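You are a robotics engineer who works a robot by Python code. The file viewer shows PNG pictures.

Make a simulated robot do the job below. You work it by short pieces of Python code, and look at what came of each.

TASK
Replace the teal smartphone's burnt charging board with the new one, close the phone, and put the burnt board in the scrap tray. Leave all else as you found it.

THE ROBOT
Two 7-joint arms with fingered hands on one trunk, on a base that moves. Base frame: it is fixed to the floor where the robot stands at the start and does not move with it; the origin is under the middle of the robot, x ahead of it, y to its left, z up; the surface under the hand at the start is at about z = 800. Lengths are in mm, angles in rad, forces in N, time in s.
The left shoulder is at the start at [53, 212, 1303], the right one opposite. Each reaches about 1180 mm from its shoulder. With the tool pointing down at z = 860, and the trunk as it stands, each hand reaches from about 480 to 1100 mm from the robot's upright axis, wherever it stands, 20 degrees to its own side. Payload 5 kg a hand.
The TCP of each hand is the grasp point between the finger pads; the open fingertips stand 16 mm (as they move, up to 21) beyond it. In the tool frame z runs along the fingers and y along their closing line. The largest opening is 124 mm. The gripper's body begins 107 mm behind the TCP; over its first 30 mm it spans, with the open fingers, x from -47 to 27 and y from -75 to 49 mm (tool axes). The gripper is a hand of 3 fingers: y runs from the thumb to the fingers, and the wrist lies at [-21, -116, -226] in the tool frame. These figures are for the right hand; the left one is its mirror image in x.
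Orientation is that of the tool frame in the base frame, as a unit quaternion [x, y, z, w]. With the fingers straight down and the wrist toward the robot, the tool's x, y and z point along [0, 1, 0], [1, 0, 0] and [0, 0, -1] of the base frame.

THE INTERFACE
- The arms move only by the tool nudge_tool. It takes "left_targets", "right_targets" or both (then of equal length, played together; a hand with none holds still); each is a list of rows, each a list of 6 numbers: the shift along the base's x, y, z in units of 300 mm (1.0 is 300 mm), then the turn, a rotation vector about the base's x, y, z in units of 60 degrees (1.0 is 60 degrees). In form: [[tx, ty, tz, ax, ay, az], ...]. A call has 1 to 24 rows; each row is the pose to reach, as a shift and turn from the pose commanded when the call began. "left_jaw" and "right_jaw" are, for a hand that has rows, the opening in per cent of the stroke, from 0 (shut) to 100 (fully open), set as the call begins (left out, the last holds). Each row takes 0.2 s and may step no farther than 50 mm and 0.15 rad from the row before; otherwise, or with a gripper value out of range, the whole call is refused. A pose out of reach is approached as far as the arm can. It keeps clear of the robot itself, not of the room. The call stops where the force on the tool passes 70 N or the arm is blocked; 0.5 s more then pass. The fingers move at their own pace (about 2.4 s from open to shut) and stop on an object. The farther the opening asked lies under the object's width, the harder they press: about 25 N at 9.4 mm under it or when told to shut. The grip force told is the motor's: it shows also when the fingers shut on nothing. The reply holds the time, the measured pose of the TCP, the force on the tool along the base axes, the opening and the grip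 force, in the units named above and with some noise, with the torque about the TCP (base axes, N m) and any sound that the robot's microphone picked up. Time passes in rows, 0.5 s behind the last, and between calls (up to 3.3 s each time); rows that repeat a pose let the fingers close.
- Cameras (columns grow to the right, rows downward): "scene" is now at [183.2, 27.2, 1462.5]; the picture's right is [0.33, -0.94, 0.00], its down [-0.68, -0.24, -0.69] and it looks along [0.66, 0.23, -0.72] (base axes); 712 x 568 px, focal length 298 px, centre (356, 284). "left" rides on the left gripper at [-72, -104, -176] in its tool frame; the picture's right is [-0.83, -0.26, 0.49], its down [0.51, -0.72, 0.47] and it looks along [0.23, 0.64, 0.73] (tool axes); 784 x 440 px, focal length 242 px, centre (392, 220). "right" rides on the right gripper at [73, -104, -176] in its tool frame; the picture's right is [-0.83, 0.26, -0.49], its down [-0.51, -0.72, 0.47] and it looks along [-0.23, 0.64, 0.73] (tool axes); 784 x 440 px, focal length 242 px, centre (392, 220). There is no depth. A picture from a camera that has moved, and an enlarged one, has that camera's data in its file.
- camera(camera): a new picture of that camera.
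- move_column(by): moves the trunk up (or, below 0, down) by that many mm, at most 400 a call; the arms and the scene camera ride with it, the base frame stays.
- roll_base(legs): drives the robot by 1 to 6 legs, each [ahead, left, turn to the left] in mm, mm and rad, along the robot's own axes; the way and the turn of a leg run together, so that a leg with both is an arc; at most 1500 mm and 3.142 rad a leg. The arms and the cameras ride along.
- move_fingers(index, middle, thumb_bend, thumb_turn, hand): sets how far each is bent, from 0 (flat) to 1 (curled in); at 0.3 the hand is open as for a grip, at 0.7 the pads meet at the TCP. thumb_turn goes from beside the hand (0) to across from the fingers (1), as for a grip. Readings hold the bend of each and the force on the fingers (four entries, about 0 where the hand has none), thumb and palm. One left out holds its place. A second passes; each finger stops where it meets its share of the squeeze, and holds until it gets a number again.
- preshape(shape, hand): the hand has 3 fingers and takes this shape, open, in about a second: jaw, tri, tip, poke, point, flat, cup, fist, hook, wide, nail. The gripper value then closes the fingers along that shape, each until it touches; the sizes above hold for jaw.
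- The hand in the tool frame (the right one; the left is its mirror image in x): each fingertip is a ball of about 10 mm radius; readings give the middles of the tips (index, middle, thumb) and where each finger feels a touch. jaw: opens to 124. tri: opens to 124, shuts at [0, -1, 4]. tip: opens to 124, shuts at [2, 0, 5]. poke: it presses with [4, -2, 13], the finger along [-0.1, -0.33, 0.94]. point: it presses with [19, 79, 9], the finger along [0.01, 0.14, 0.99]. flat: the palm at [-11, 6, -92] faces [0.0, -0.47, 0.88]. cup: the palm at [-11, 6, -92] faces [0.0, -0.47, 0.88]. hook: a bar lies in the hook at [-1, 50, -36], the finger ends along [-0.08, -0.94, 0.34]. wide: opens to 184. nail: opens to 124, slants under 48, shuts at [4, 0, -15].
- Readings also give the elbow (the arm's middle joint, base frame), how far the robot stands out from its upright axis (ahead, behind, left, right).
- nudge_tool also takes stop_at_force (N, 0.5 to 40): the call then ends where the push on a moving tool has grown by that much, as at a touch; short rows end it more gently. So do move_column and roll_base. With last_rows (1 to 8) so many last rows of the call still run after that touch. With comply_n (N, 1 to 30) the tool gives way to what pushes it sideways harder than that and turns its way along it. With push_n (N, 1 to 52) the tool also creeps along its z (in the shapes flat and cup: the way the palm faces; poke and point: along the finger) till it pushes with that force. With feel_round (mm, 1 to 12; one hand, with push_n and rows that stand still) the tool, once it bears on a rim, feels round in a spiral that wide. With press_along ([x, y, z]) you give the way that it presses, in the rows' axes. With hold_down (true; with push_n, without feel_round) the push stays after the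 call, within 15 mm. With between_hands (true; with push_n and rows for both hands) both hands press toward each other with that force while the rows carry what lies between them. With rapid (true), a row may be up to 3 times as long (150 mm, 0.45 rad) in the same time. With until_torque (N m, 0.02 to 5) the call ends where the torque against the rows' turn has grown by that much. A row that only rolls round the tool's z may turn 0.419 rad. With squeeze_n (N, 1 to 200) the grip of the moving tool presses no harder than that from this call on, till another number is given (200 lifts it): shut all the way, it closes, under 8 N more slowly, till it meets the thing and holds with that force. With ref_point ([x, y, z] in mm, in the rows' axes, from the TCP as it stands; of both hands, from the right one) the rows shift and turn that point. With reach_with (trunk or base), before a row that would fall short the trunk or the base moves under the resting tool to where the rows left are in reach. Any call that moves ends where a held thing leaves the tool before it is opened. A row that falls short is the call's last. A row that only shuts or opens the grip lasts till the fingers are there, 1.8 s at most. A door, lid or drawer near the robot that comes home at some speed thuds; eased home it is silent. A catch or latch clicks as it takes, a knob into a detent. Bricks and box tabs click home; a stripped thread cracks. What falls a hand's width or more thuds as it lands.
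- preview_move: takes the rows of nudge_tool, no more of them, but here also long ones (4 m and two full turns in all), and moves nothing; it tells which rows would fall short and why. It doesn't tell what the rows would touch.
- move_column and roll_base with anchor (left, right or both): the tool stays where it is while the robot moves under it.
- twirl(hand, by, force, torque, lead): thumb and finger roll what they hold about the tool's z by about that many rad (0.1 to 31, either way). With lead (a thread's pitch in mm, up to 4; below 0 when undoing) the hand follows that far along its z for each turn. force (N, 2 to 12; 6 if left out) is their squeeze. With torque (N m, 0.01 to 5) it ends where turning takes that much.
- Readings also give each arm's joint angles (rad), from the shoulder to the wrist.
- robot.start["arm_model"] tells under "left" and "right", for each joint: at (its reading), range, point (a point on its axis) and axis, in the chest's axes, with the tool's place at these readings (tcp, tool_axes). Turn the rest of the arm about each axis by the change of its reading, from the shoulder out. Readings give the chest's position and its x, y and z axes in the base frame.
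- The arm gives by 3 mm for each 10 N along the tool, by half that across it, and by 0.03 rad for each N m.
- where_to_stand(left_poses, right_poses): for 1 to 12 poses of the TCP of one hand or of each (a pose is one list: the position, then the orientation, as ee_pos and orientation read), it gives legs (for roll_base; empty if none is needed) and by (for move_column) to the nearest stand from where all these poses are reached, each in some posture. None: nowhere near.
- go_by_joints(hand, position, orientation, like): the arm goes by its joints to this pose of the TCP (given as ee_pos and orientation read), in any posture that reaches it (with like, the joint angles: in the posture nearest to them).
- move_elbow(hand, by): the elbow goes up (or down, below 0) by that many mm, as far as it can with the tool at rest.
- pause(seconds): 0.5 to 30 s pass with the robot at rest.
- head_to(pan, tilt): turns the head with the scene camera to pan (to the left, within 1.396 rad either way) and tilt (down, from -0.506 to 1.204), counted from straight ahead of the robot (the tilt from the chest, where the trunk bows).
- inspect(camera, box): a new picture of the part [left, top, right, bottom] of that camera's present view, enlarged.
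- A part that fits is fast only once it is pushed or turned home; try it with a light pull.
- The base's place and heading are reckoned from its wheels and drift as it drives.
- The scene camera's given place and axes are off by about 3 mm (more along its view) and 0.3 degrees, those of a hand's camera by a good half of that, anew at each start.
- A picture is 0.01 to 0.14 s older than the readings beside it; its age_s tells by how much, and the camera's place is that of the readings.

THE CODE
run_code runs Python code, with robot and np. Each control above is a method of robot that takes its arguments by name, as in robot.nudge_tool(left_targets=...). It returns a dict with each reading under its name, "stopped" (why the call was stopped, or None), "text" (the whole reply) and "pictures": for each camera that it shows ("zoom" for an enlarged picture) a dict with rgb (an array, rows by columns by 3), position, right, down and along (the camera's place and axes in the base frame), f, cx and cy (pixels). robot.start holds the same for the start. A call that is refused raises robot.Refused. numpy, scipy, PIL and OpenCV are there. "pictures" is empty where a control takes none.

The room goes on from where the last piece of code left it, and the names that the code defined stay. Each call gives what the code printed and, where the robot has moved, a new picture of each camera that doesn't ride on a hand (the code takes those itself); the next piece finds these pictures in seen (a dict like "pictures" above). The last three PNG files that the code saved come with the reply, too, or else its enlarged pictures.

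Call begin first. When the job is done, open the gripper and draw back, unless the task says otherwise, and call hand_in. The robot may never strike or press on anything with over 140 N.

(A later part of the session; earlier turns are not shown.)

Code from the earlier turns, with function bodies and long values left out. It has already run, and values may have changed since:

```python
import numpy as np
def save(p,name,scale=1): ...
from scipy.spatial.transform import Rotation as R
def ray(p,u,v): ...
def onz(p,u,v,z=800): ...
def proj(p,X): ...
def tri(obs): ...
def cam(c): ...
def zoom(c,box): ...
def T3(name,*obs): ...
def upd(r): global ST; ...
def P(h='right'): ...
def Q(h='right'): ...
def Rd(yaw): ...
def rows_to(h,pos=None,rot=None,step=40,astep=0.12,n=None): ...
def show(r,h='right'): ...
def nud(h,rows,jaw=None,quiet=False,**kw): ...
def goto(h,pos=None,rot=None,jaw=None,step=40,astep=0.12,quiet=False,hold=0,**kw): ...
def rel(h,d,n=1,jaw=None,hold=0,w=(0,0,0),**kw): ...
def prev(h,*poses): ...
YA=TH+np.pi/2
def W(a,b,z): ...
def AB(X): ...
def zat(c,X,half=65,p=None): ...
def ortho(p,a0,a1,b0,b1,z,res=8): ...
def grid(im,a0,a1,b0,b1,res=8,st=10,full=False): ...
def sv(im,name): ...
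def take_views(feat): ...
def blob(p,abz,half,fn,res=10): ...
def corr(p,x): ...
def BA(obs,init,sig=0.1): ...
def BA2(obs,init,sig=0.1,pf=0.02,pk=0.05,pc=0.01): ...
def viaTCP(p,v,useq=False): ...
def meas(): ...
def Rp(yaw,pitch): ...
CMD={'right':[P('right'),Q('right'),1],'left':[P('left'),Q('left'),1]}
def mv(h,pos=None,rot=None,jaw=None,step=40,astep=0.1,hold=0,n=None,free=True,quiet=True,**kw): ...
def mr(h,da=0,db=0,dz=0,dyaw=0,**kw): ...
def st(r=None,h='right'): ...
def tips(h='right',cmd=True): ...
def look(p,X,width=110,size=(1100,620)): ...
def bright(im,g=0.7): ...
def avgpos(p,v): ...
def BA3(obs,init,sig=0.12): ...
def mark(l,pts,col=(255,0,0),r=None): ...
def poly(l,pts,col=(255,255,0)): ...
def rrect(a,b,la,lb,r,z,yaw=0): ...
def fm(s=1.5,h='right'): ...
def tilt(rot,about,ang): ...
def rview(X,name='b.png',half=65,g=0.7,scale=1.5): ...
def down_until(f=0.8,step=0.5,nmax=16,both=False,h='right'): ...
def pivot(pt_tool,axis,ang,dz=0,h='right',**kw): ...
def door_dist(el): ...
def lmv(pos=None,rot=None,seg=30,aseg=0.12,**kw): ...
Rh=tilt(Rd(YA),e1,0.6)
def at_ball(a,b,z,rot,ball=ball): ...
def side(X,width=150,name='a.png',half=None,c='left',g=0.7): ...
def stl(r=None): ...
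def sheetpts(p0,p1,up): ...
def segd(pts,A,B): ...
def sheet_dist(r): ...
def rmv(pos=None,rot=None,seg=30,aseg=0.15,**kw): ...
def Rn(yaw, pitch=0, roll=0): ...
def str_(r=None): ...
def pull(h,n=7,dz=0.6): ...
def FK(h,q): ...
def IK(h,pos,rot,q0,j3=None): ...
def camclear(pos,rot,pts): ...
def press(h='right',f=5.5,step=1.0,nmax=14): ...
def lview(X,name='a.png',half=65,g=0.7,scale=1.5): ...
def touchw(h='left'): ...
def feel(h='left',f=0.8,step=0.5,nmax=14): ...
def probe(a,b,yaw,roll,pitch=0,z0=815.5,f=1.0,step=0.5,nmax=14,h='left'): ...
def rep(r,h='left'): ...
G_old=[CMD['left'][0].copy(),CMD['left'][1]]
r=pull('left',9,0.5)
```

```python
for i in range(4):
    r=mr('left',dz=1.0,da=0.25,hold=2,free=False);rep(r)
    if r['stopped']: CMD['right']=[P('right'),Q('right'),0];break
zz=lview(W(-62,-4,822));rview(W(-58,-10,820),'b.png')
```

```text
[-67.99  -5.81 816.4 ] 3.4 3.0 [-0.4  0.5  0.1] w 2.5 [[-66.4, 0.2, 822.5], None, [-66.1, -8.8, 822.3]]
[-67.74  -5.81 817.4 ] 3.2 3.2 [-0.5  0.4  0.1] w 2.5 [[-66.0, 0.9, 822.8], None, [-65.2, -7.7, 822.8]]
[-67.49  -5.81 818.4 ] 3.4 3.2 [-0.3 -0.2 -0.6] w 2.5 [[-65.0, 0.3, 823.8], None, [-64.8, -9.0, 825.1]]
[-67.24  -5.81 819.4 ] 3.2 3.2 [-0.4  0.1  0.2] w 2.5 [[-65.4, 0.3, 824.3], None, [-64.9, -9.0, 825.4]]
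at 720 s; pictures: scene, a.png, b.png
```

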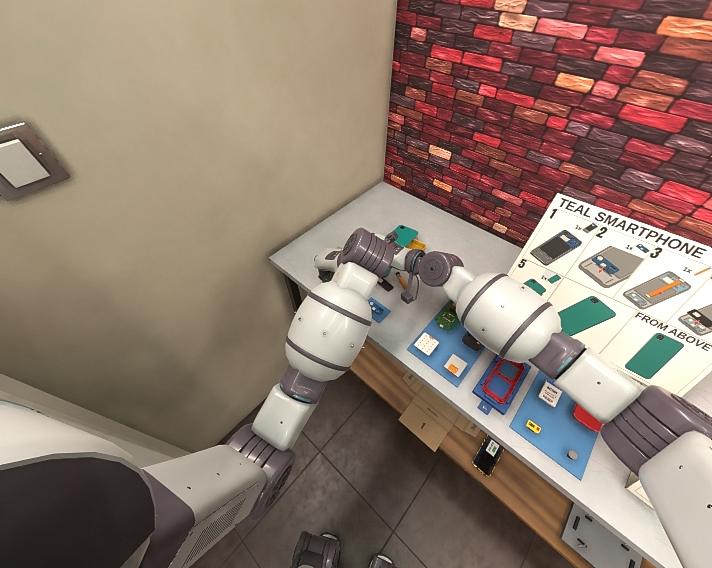

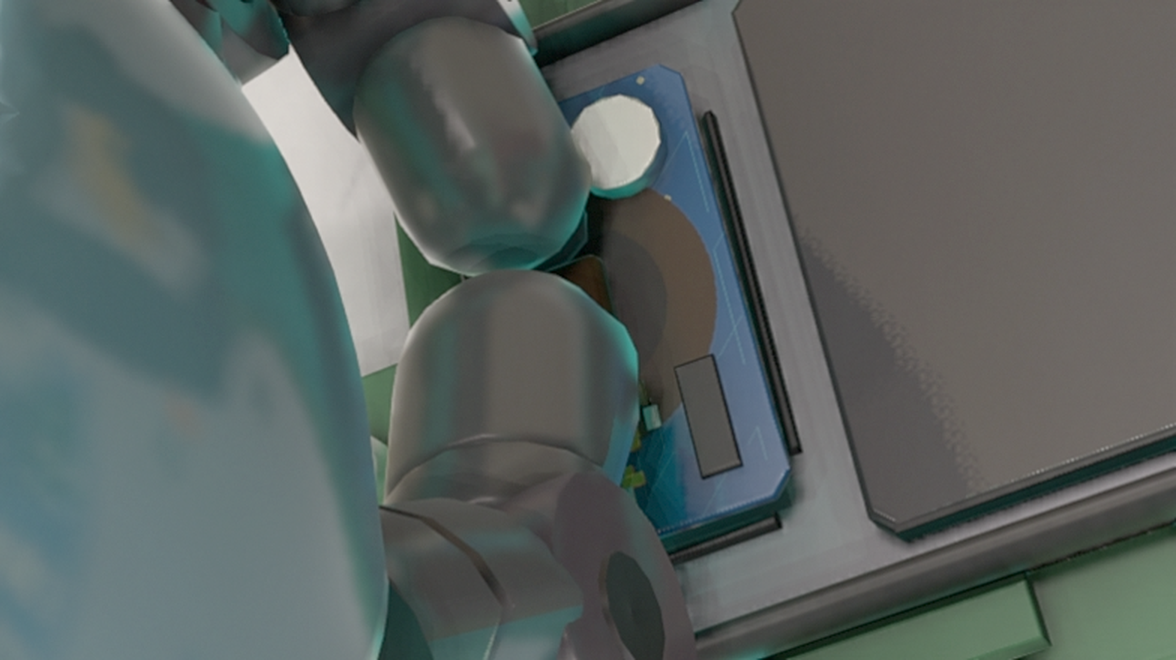

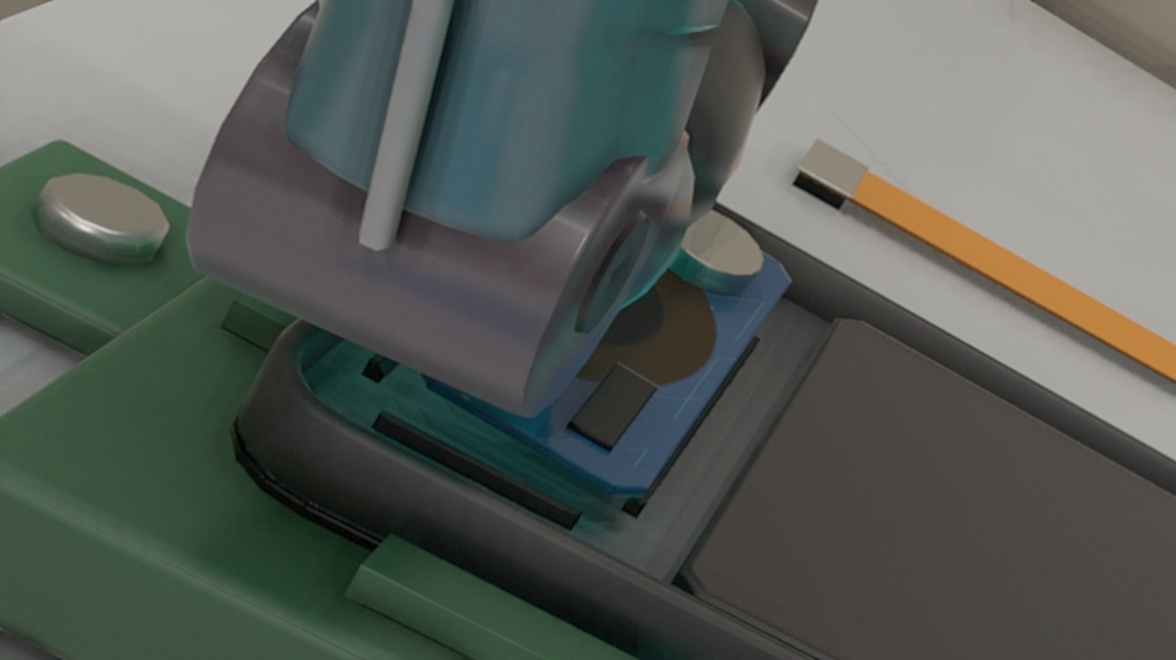

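```python
r=mr('left',dz=22,step=3,hold=1,free=False);rep(r)
zOld=lview(CMD['left'][0]+[0,0,5],'a.png')
r=mr('right',dz=20,step=8,free=False);CMD['right']=[P('right'),Q('right'),0]
zK=rview(W(-58,-4,816),'b.png')
r=rmv(W(90,10,885),Rh);str_()
save(cam('right'),'c.png')
```

```text
[-67.24  -5.81 841.4 ] 2.5 2.6 [ 0.7 -0.5  0.7] w 2.5 [[-65.4, -0.2, 846.2], None, [-65.7, -8.2, 848.5]]
R elbow [ -32.29 -629.4  1032.3 ] sheet 117
cmd [ 89.75  10.06 885.4 ] meas [ 89.26  10.19 886.2 ] F [0.5, 0.4, 0.0] T [-0.01, 0.01, -0.01] w 0.1 g 0.1 ff [0.0, 0.1, 0.0, 0.1, 0.1, 0.0] tips [3.9, 1.4, 4.3] [8.3, -4.6, -50.5]
     touch None L 2.6
at 726 s; pictures: scene, a.png, b.png, c.png
```

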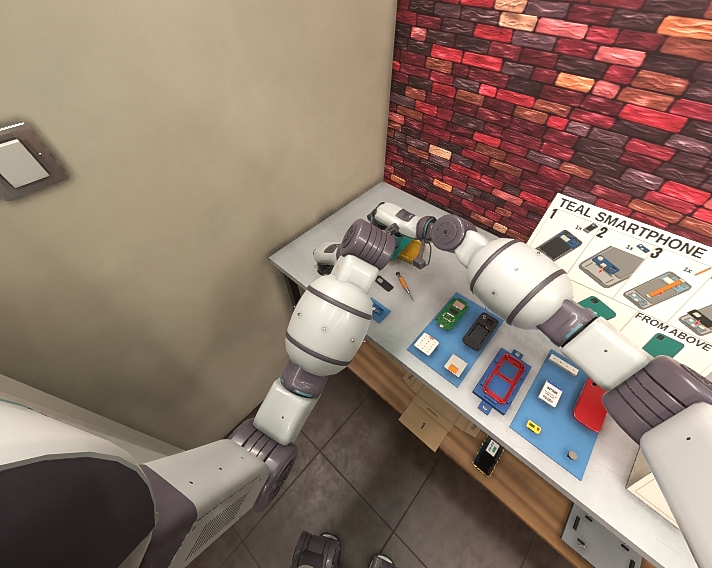

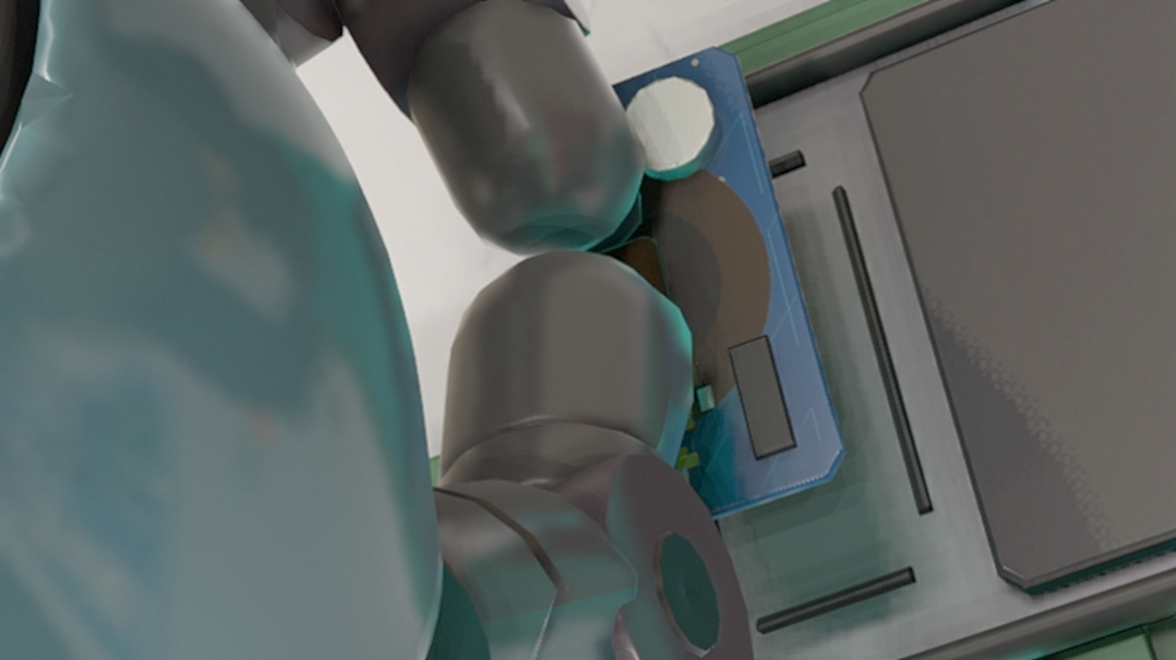

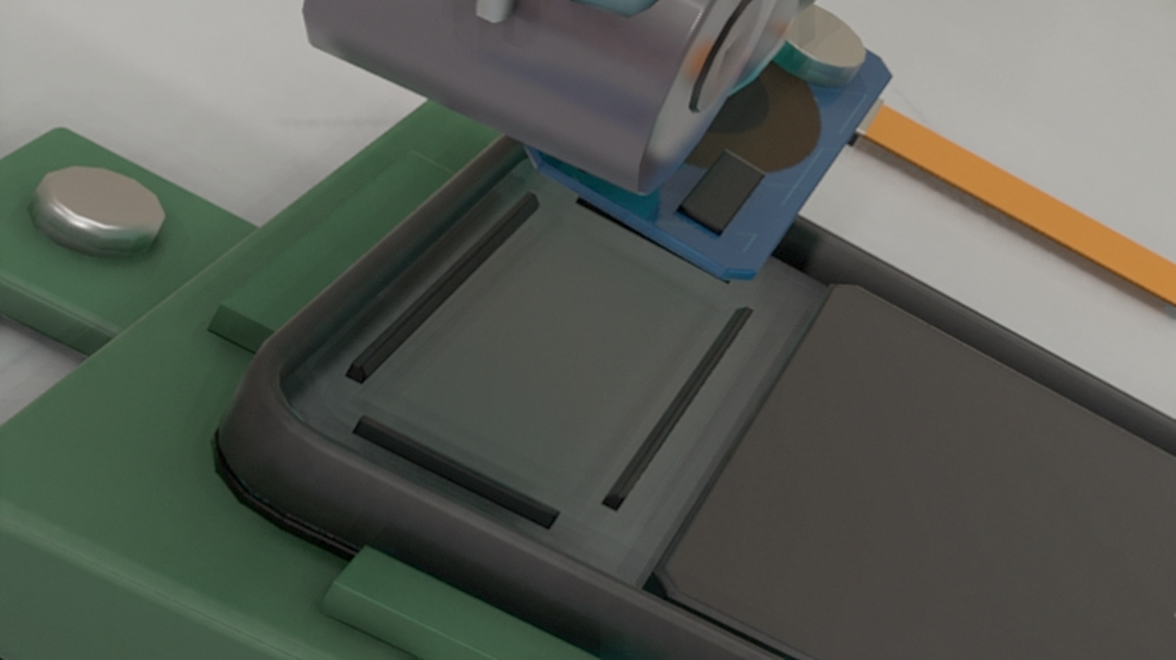

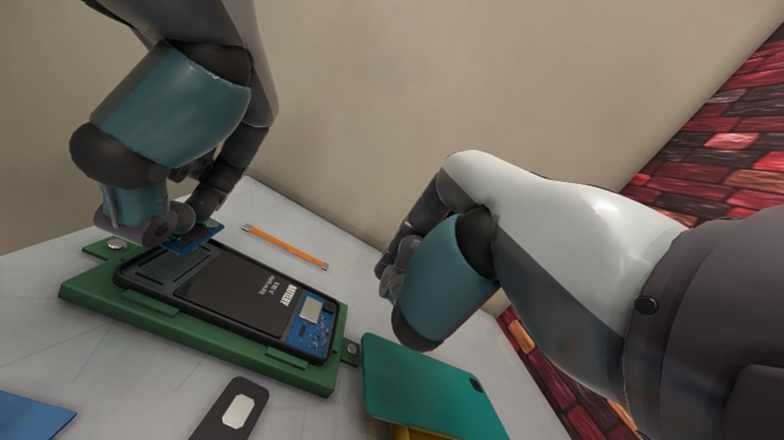

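```python
r=rmv(W(105,45,885),Rh)
r=mv('left',W(-110,-50,841),step=6,hold=1);rep(r)
zNew0=zat('left',W(-55,-128,810),65);pN0=cam('left')
r=mv('left',W(-110,-100,830),step=6,hold=1);rep(r);print(r['left_joint angles'],AB(r['left_elbow']))
zNew1=zat('left',W(-55,-128,810),65)
sv(np.vstack([bright(zNew0['rgb'],.7),bright(zNew1['rgb'],.7)]),'a.png');save(cam('left'),'b.png');save(cam('right'),'c.png')
```

```text
R elbow [ -36.55 -588.41 1033.8 ] sheet 141
[-109.98  -49.99  840.98] 2.6 2.7 [-0.4  0.4  0. ] w 2.5 [[-108.2, -44.0, 845.9], None, [-107.1, -52.5, 847.2]]
[-110.13  -99.93  829.9 ] 2.5 2.6 [ 0.  -0.5 -0.6] w 2.5 [[-108.4, -93.5, 834.8], None, [-106.8, -102.5, 836.5]]
[0.475, -0.021, -0.347, 2.063, -0.705, -1.998, 1.253] [-516.66 -250.86  832.  ]
at 732 s; pictures: scene, a.png, b.png, c.png
```

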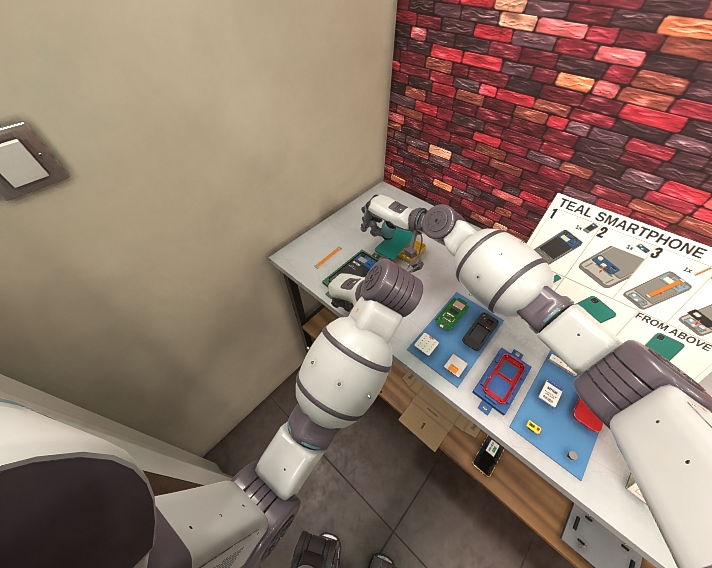

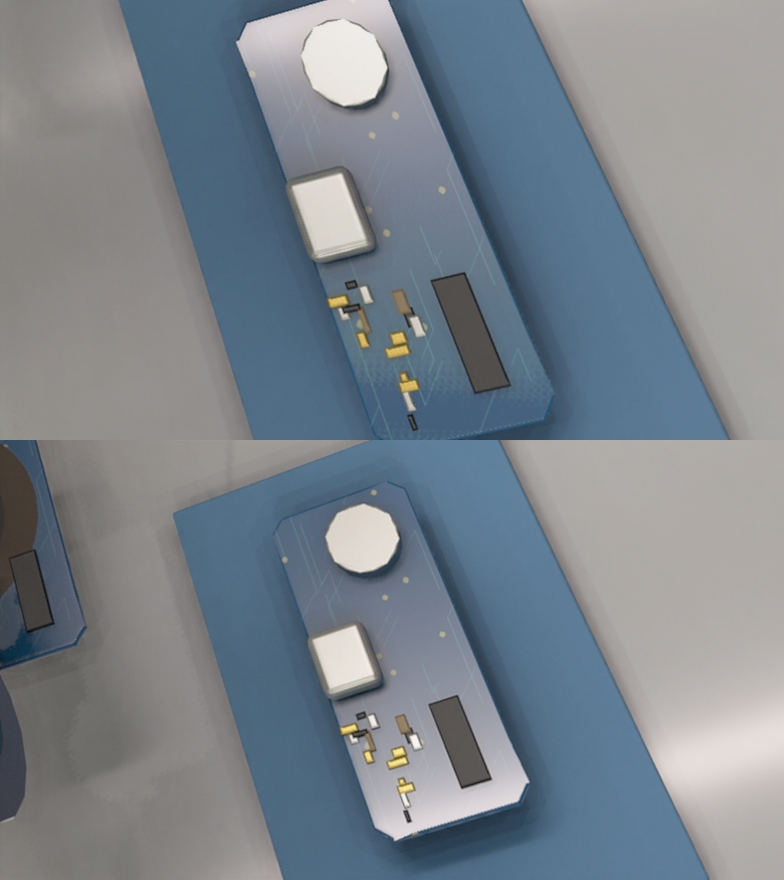

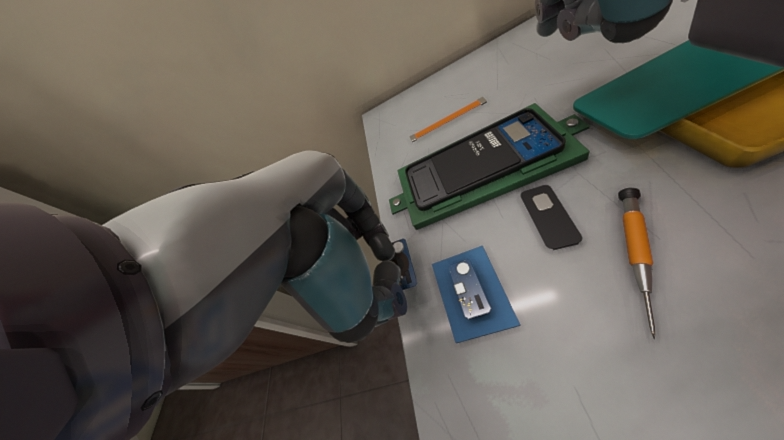

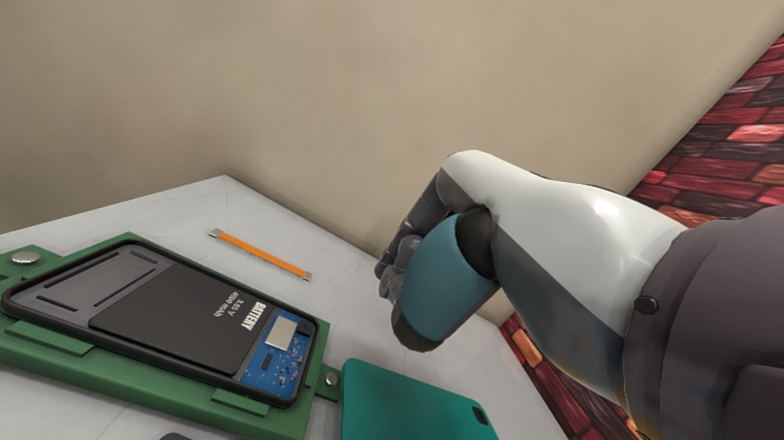

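```python
r=mv('left',W(-109,-100,801),step=4,hold=1);rep(r)
for i in range(10):
    r=mr('left',dz=-0.7,hold=2,free=False);rep(r)
    if r['left_mean force'][2]>0.9 or r['stopped']: break
lview(CMD['left'][0]+[0,0,5],'a.png')
```

```text
[-108.99  -99.89  801.  ] 2.6 2.6 [ 0.9 -0.   0.1] w 2.5 [[-106.5, -93.7, 806.3], None, [-105.9, -102.8, 806.8]]
[-108.99  -99.89  800.3 ] 2.5 2.5 [-0.3 -0.1 -0.2] w 2.5 [[-107.4, -93.2, 805.7], None, [-105.6, -102.3, 806.4]]
[-108.99  -99.89  799.6 ] 2.5 2.4 [ 0.2 -0.   0.2] w 2.5 [[-106.6, -93.5, 805.4], None, [-105.2, -103.3, 805.3]]
[-108.99  -99.89  798.9 ] 2.6 2.5 [ 0.1 -0.1 -0.2] w 2.5 [[-107.1, -93.9, 804.7], None, [-105.7, -103.3, 805.1]]
[-108.99  -99.89  798.2 ] 2.5 2.6 [ 0.2  0.1 -0.2] w 2.5 [[-107.4, -94.1, 803.3], None, [-106.0, -101.7, 804.3]]
[-108.99  -99.89  797.5 ] 2.3 2.4 [ 0.1  0.2 -0.2] w 2.5 [[-106.8, -93.6, 803.2], None, [-106.9, -102.8, 803.9]]
[-108.99  -99.89  796.8 ] 2.4 2.4 [-0.1  0.   0.5] w 2.5 [[-107.3, -94.3, 803.1], None, [-105.8, -102.9, 802.2]]
[-108.99  -99.89  796.1 ] 2.8 2.6 [0.  0.2 1.2] w 2.5 [[-106.8, -94.1, 802.2], None, [-106.1, -102.5, 803.0]]
at 739 s; pictures: scene, a.png
```

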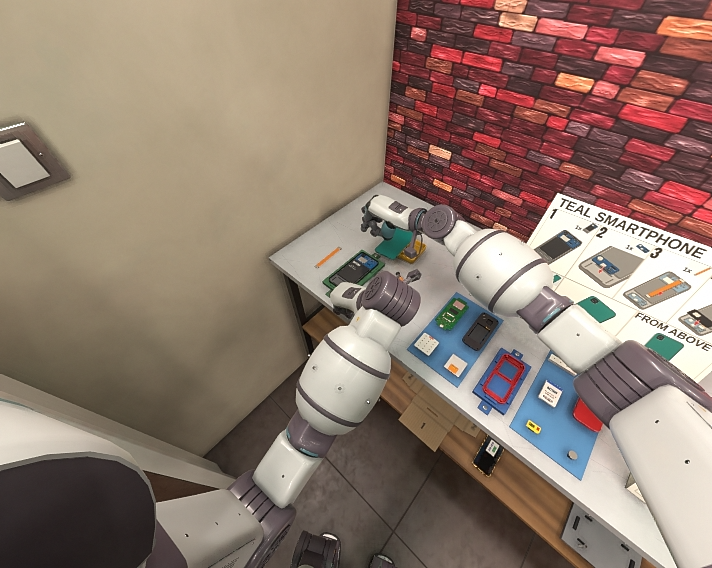

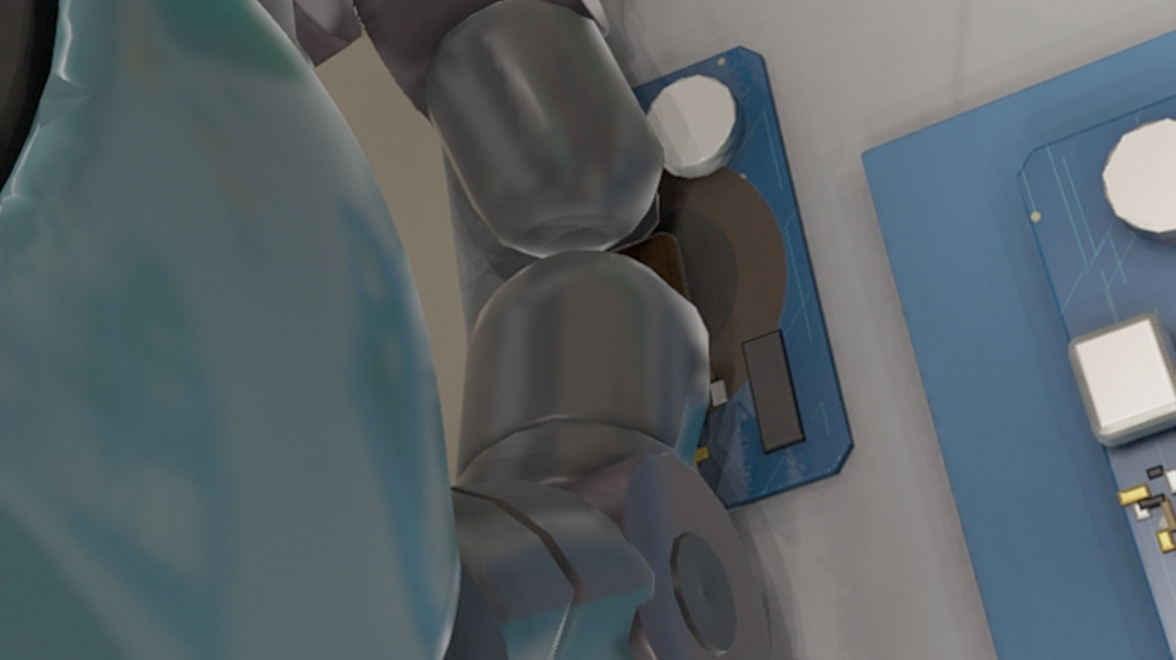

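```python
MOUNT={}
def getmount(h):
    ps=[];rs=[]
    for i in range(4):
        r=upd(robot.pause(seconds=0.5));p=cam(h)
        Rc=R.from_matrix(np.array([p['right'],p['down'],p['along']]).T)
        ps.append(Q(h).inv().apply(np.array(p['position'])-P(h)));rs.append((Q(h).inv()*Rc).as_quat())
    print(np.array(ps).round(1));MOUNT[h]=(np.mean(ps,0),R.from_quat(rs).mean())
getmount('left');getmount('right')
def repose(p,h,pose=None):
    pos,rot=(CMD[h][0],CMD[h][1]) if pose is None else pose
    q=dict(p);M=(rot*MOUNT[h][1]).as_matrix();q['position']=pos+rot.apply(MOUNT[h][0]);q['right'],q['down'],q['along']=M.T;return q
def cz(h,X,half=65):
    p=repose(cam(h),h);return repose(zat(h,X,half,p),h)
boxL=[335,230,465,303]
refOld=repose(zoom('left',boxL),'left');old_park=[CMD['left'][0].copy(),CMD['left'][1]]
r=mv('left',jaw=6.5,hold=4,free=False);rep(r)
refOld2=repose(zoom('left',boxL),'left')
r=mr('left',dz=5,hold=1,free=False);rep(r)
z_=zoom('left',boxL)
sv(np.vstack([bright(refOld['rgb'],.7),bright(refOld2['rgb'],.7),bright(z_['rgb'],.7)]),'a.png')
```

```text
[[ -73.1 -103.8 -176. ]
 [ -73.1 -103.8 -176. ]
 [ -73.1 -103.8 -176. ]
 [ -73.1 -103.8 -176. ]]
[[  72.5 -103.3 -175.4]
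 [  72.5 -103.3 -175.4]
 [  72.5 -103.3 -175.4]
 [  72.5 -103.3 -175.4]]
[-108.99  -99.89  796.1 ] 0.2 0.0 [-0.1  0.2  0.6] w 7.3 []
[-108.99  -99.89  801.1 ] 0.0 0.1 [-1.  -0.4  0.4] w 8.1 []
at 746 s; pictures: scene, a.png
```

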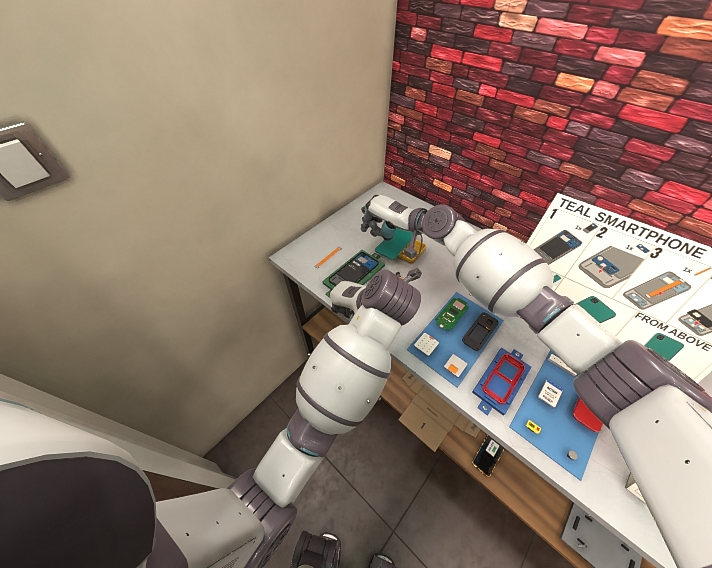

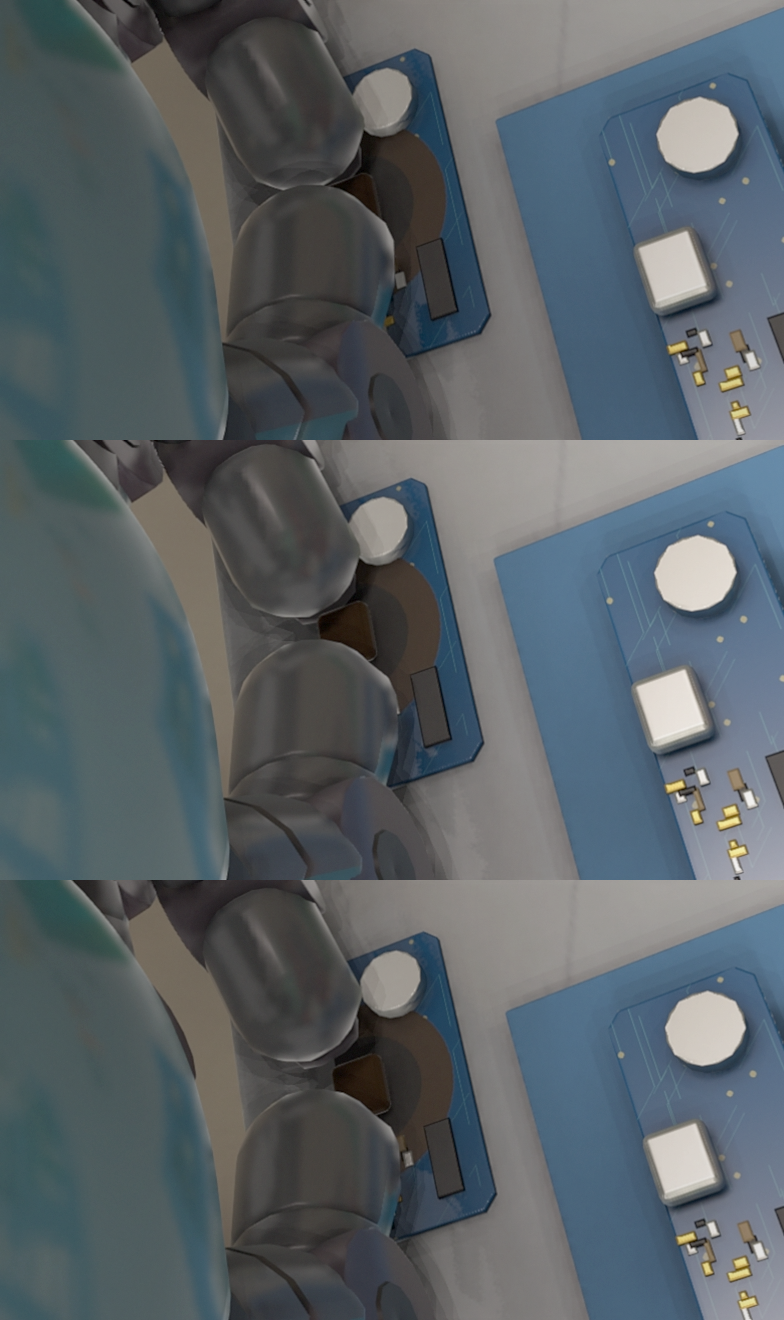

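```python
r=mv('left',W(-109,-100,830),step=10,hold=1)
vA=cz('left',W(-55,-128,810))
r=mv('left',W(-100,-20,835),step=20,hold=1)
vB=cz('left',W(-55,-128,810));vP=cz('left',W(-57,-3,815))
r=mv('left',W(-85,-128,830),step=20,hold=1)
vC=cz('left',W(-55,-128,810))
ims=[grid(bright(ortho(v,-72,-38,-160,-96,809.5,12),.8),-72,-38,-160,-96,12,5) for v in (vA,vB,vC)]
sv(np.vstack(ims),'a.png')
sv(grid(bright(ortho(vP,-78,-38,-36,32,814.6,14),.7),-78,-38,-36,32,14,5),'b.png')
sv(grid(bright(ortho(refOld,-112,-78,-130,-66,800.5,12),.7),-112,-78,-130,-66,12,5),'c.png')
print((CMD['left'][1]*Rd(YA).inv()).as_rotvec(),(old_park[1]*Rd(YA).inv()).as_rotvec(),(G_old[1]*Rd(YA).inv()).as_rotvec())
```

```text
[-0.03 -0.07  0.11] [-0.03 -0.07  0.11] [-0.03 -0.07  0.11]
at 751 s; pictures: scene, a.png, b.png, c.png
```

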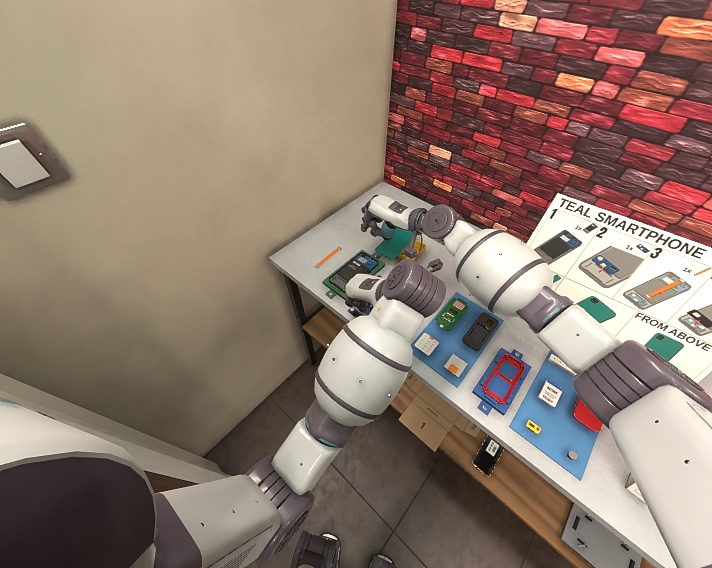

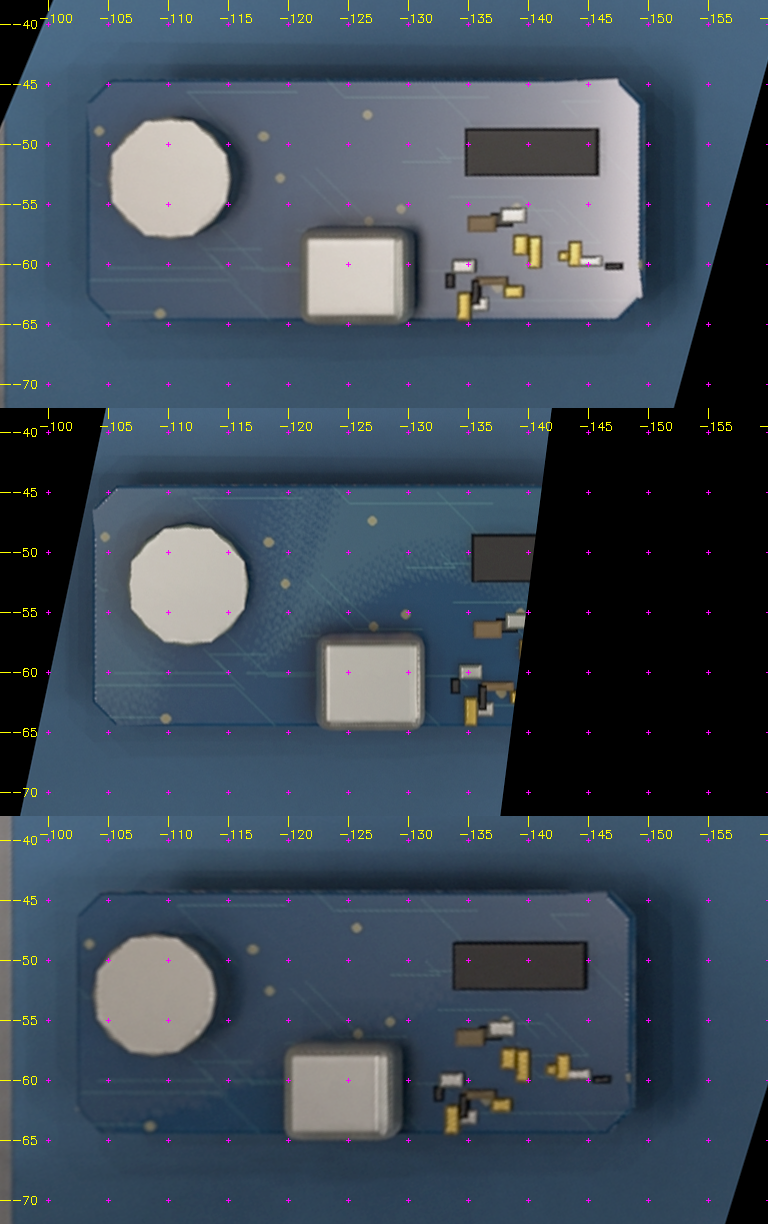

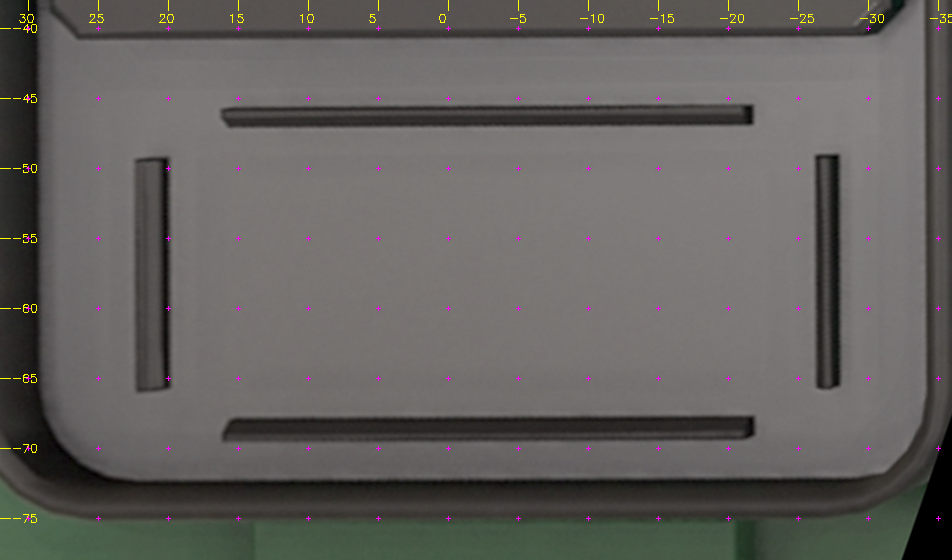

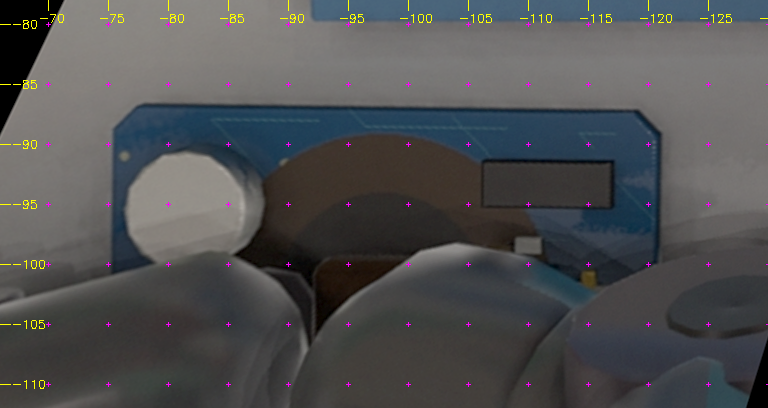

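```python
Rb=G_old[1]
r=mv('left',W(-67.0,-127.3,822),Rb,step=8,hold=1)
r=mv('left',W(-67.0,-127.3,810.5),Rb,step=3,hold=2);rep(r)
v=repose(zoom('left',boxL),'left')
sv(np.vstack([bright(refOld['rgb'],.7),bright(v['rgb'],.7)]),'a.png')
sv(grid(bright(ortho(v,-72,-38,-160,-96,811,12),.8),-72,-38,-160,-96,12,5),'b.png');stl()
```

```text
[ -66.99 -127.33  810.38] 0.0 0.0 [-0.   0.2  0. ] w 8.2 []
cmd [ -66.99 -127.33  810.38] meas [ -66.86 -127.74  809.  ] F [0.07, 0.22, 0.04] T [-0.02, -0.01, 0.0] w 8.2 g 0.1 ff [0.0, 0.0, 0.1, 0.0, 0.0, 0.0] tips [-5.4, 14.1, -14.5] [-3.0, -14.8, -16.8]
     touch None R 0.0
at 753 s; pictures: scene, a.png, b.png
```

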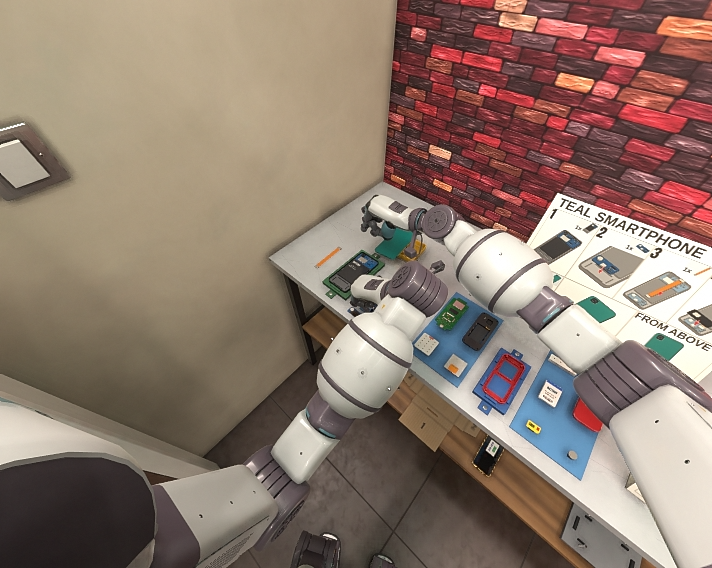

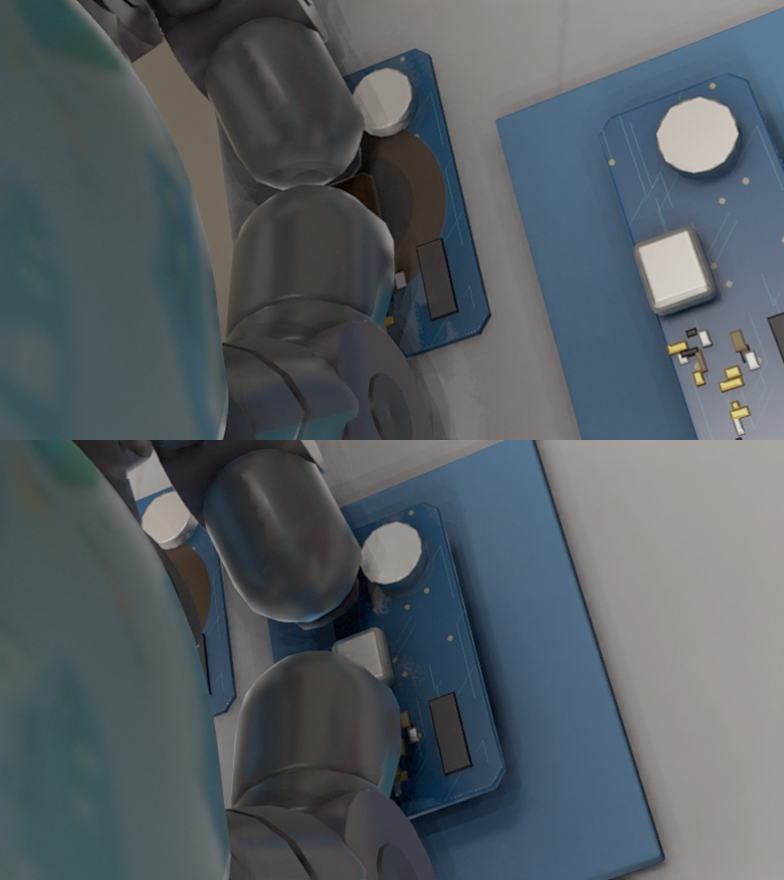

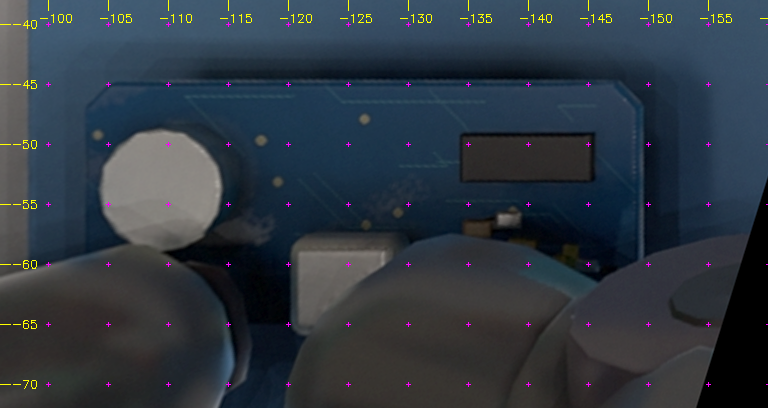

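```python
r=mv('left',W(-67.5,-127.8,810.3),free=False)
ims=[]
for i in range(4):
    r=mr('left',dz=-0.75,hold=2,free=False);rep(r)
    if max(r['left_finger forces'])>0.4: break
v=repose(zoom('left',boxL),'left')
sv(np.vstack([bright(refOld['rgb'],.7),bright(v['rgb'],.7)]),'a.png')
sv(grid(bright(ortho(v,-72,-38,-160,-96,811,12),.8),-72,-38,-160,-96,12,5),'b.png');stl()
```

```text
[ -67.5  -127.8   809.55] 0.0 0.0 [-0.6  0.2  0.2] w 8.2 []
[ -67.5 -127.8  808.8] 0.1 0.0 [ 0.1  0.3 -0.2] w 8.2 []
[ -67.5  -127.8   808.05] 0.3 0.1 [0.1 0.3 1. ] w 8.3 [[-61.4, -115.2, 814.3], None, None]
[ -67.5 -127.8  807.3] 2.0 0.1 [ 0.2 -0.1  1.3] w 9.0 [[-60.7, -116.8, 813.8], None, None]
cmd [ -67.5 -127.8  807.3] meas [ -67.17 -127.78  807.1 ] F [0.15, -0.19, 1.3] T [0.02, -0.02, 0.01] w 9.0 g 0.0 ff [2.0, 0.0, 0.0, 0.0, 0.1, 0.0] tips [-5.9, 14.7, -14.6] [-3.0, -14.8, -16.8]
     touch [[-8.5, 10.2, -5.8], None, None] R 0.1
at 756 s; pictures: scene, a.png, b.png
```

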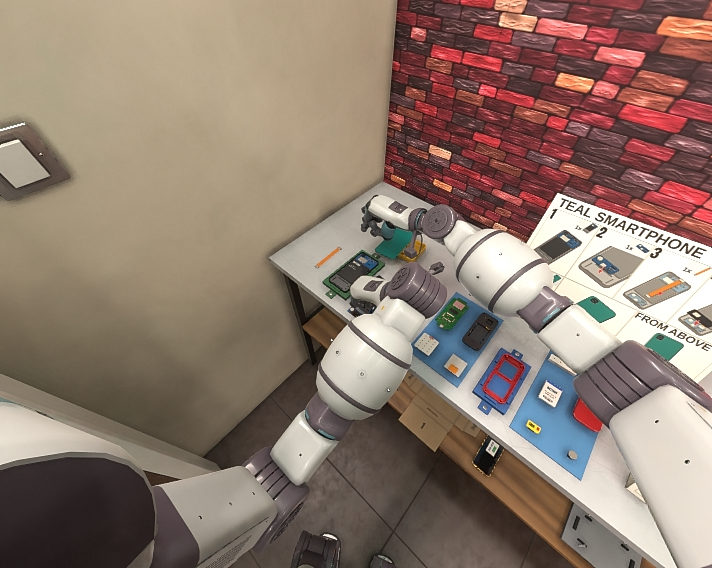

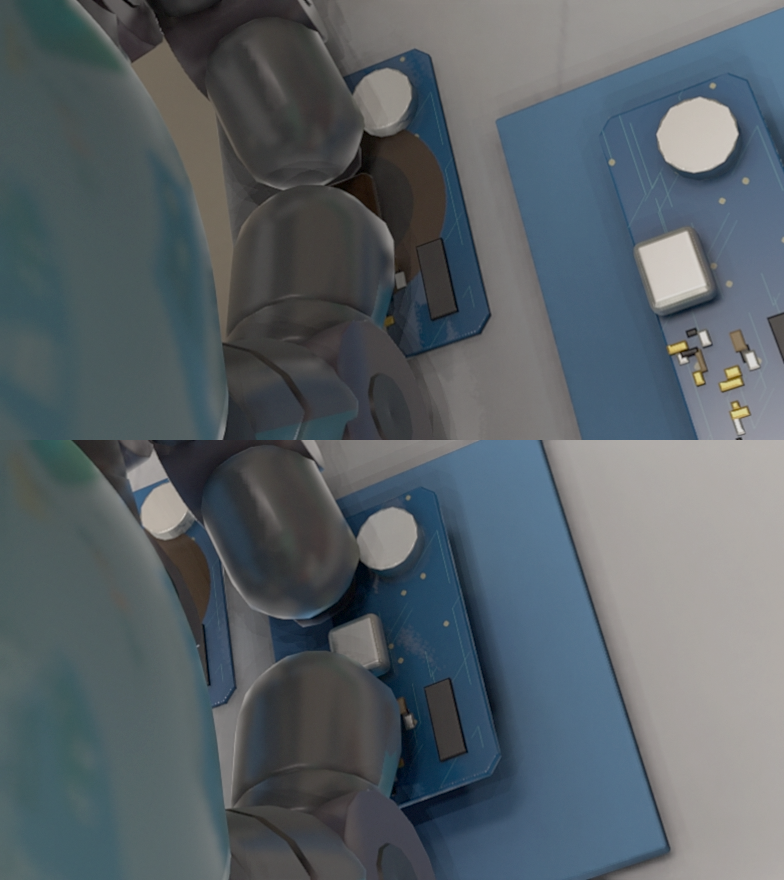

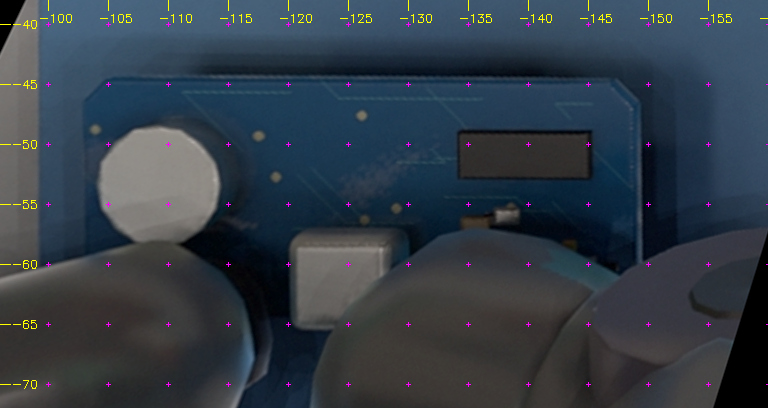

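```python
r=mv('left',W(-67.5,-127.8,809.3),free=False,hold=1);rep(r)
r=mv('left',W(-66.4,-128.5,809.3),free=False,hold=2);rep(r)
v=repose(zoom('left',boxL),'left')
sv(np.vstack([bright(refOld['rgb'],.7),bright(v['rgb'],.7)]),'a.png')
sv(grid(bright(ortho(v,-72,-38,-160,-96,813.5,12),.8),-72,-38,-160,-96,12,5),'b.png');stl()
```

```text
[ -67.5 -127.8  809.3] 0.1 0.0 [ 0.5  0.1 -0.4] w 7.7 []
[ -66.4 -128.5  809.3] 0.0 0.1 [-0.5  0.4 -0.2] w 7.7 []
cmd [ -66.4 -128.5  809.3] meas [ -67.66 -127.68  808.3 ] F [-0.26, 0.51, -0.16] T [0.02, 0.02, 0.0] w 7.7 g 0.0 ff [0.0, 0.1, 0.0, 0.1, 0.1, 0.0] tips [-5.0, 14.3, -14.5] [-3.0, -14.8, -16.8]
     touch None R 0.0
at 758 s; pictures: scene, a.png, b.png
```

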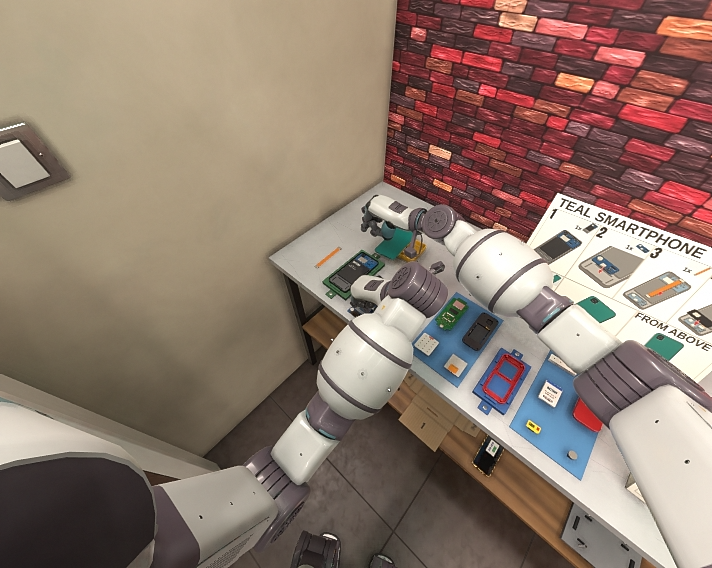

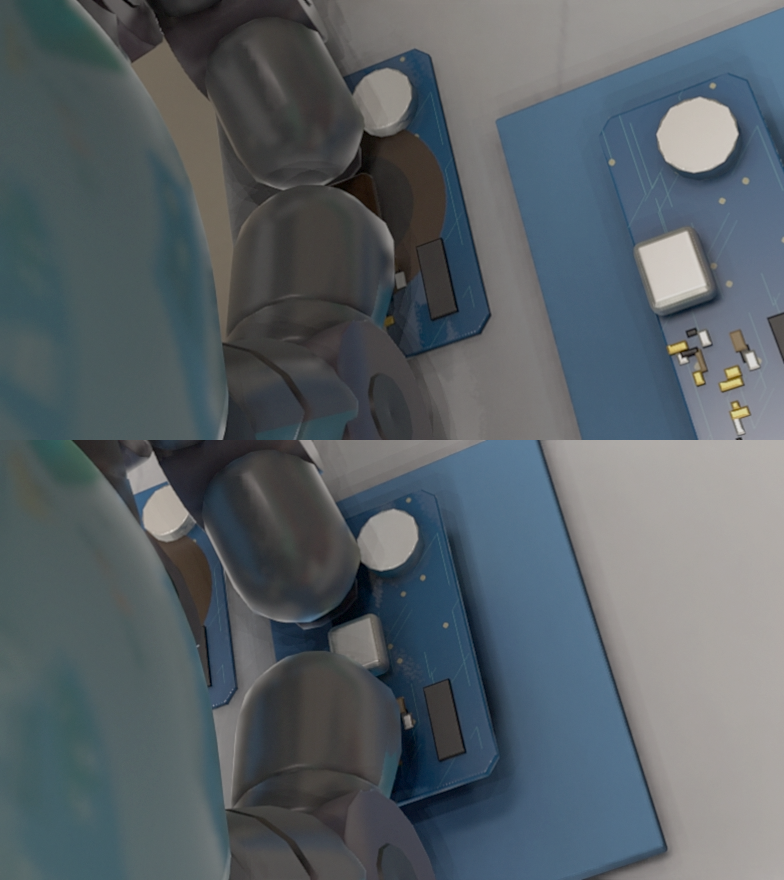

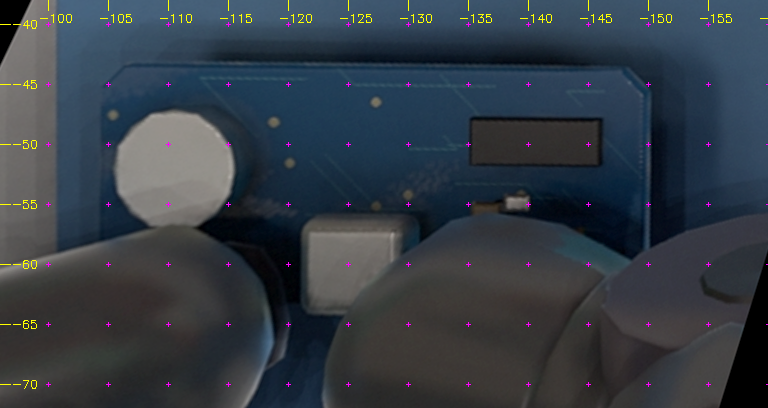

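```python
r=mr('left',da=0.9,db=0.3,free=False,hold=2);rep(r)
r=mv('left',jaw=0,hold=12,free=False,squeeze_n=4);rep(r);stl()
v=repose(zoom('left',boxL),'left')
sv(np.vstack([bright(refOld['rgb'],.7),bright(v['rgb'],.7)]),'a.png')
sv(grid(bright(ortho(v,-72,-38,-160,-96,813.5,12),.8),-72,-38,-160,-96,12,5),'b.png')
```

```text
[ -65.5 -128.2  809.3] 0.0 0.1 [ 0.4  0.2 -0.3] w 7.7 []
[ -65.5 -128.2  809.3] 4.5 4.7 [0.1 0.2 0.4] w 0.4 [[-61.7, -124.7, 816.2], None, [-62.4, -133.8, 814.7]]
cmd [ -65.5 -128.2  809.3] meas [ -65.32 -127.24  808.6 ] F [0.14, 0.13, 0.42] T [-0.04, 0.0, 0.02] w 0.4 g 3.8 ff [4.5, 0.1, 0.0, 0.0, 4.7, 0.0] tips [-5.5, 10.3, -14.1] [-3.7, -13.3, -16.4]
     touch [[-4.7, 3.1, -6.5], None, [-2.9, -5.9, -5.2]] R 0.0
at 761 s; pictures: scene, a.png, b.png
```

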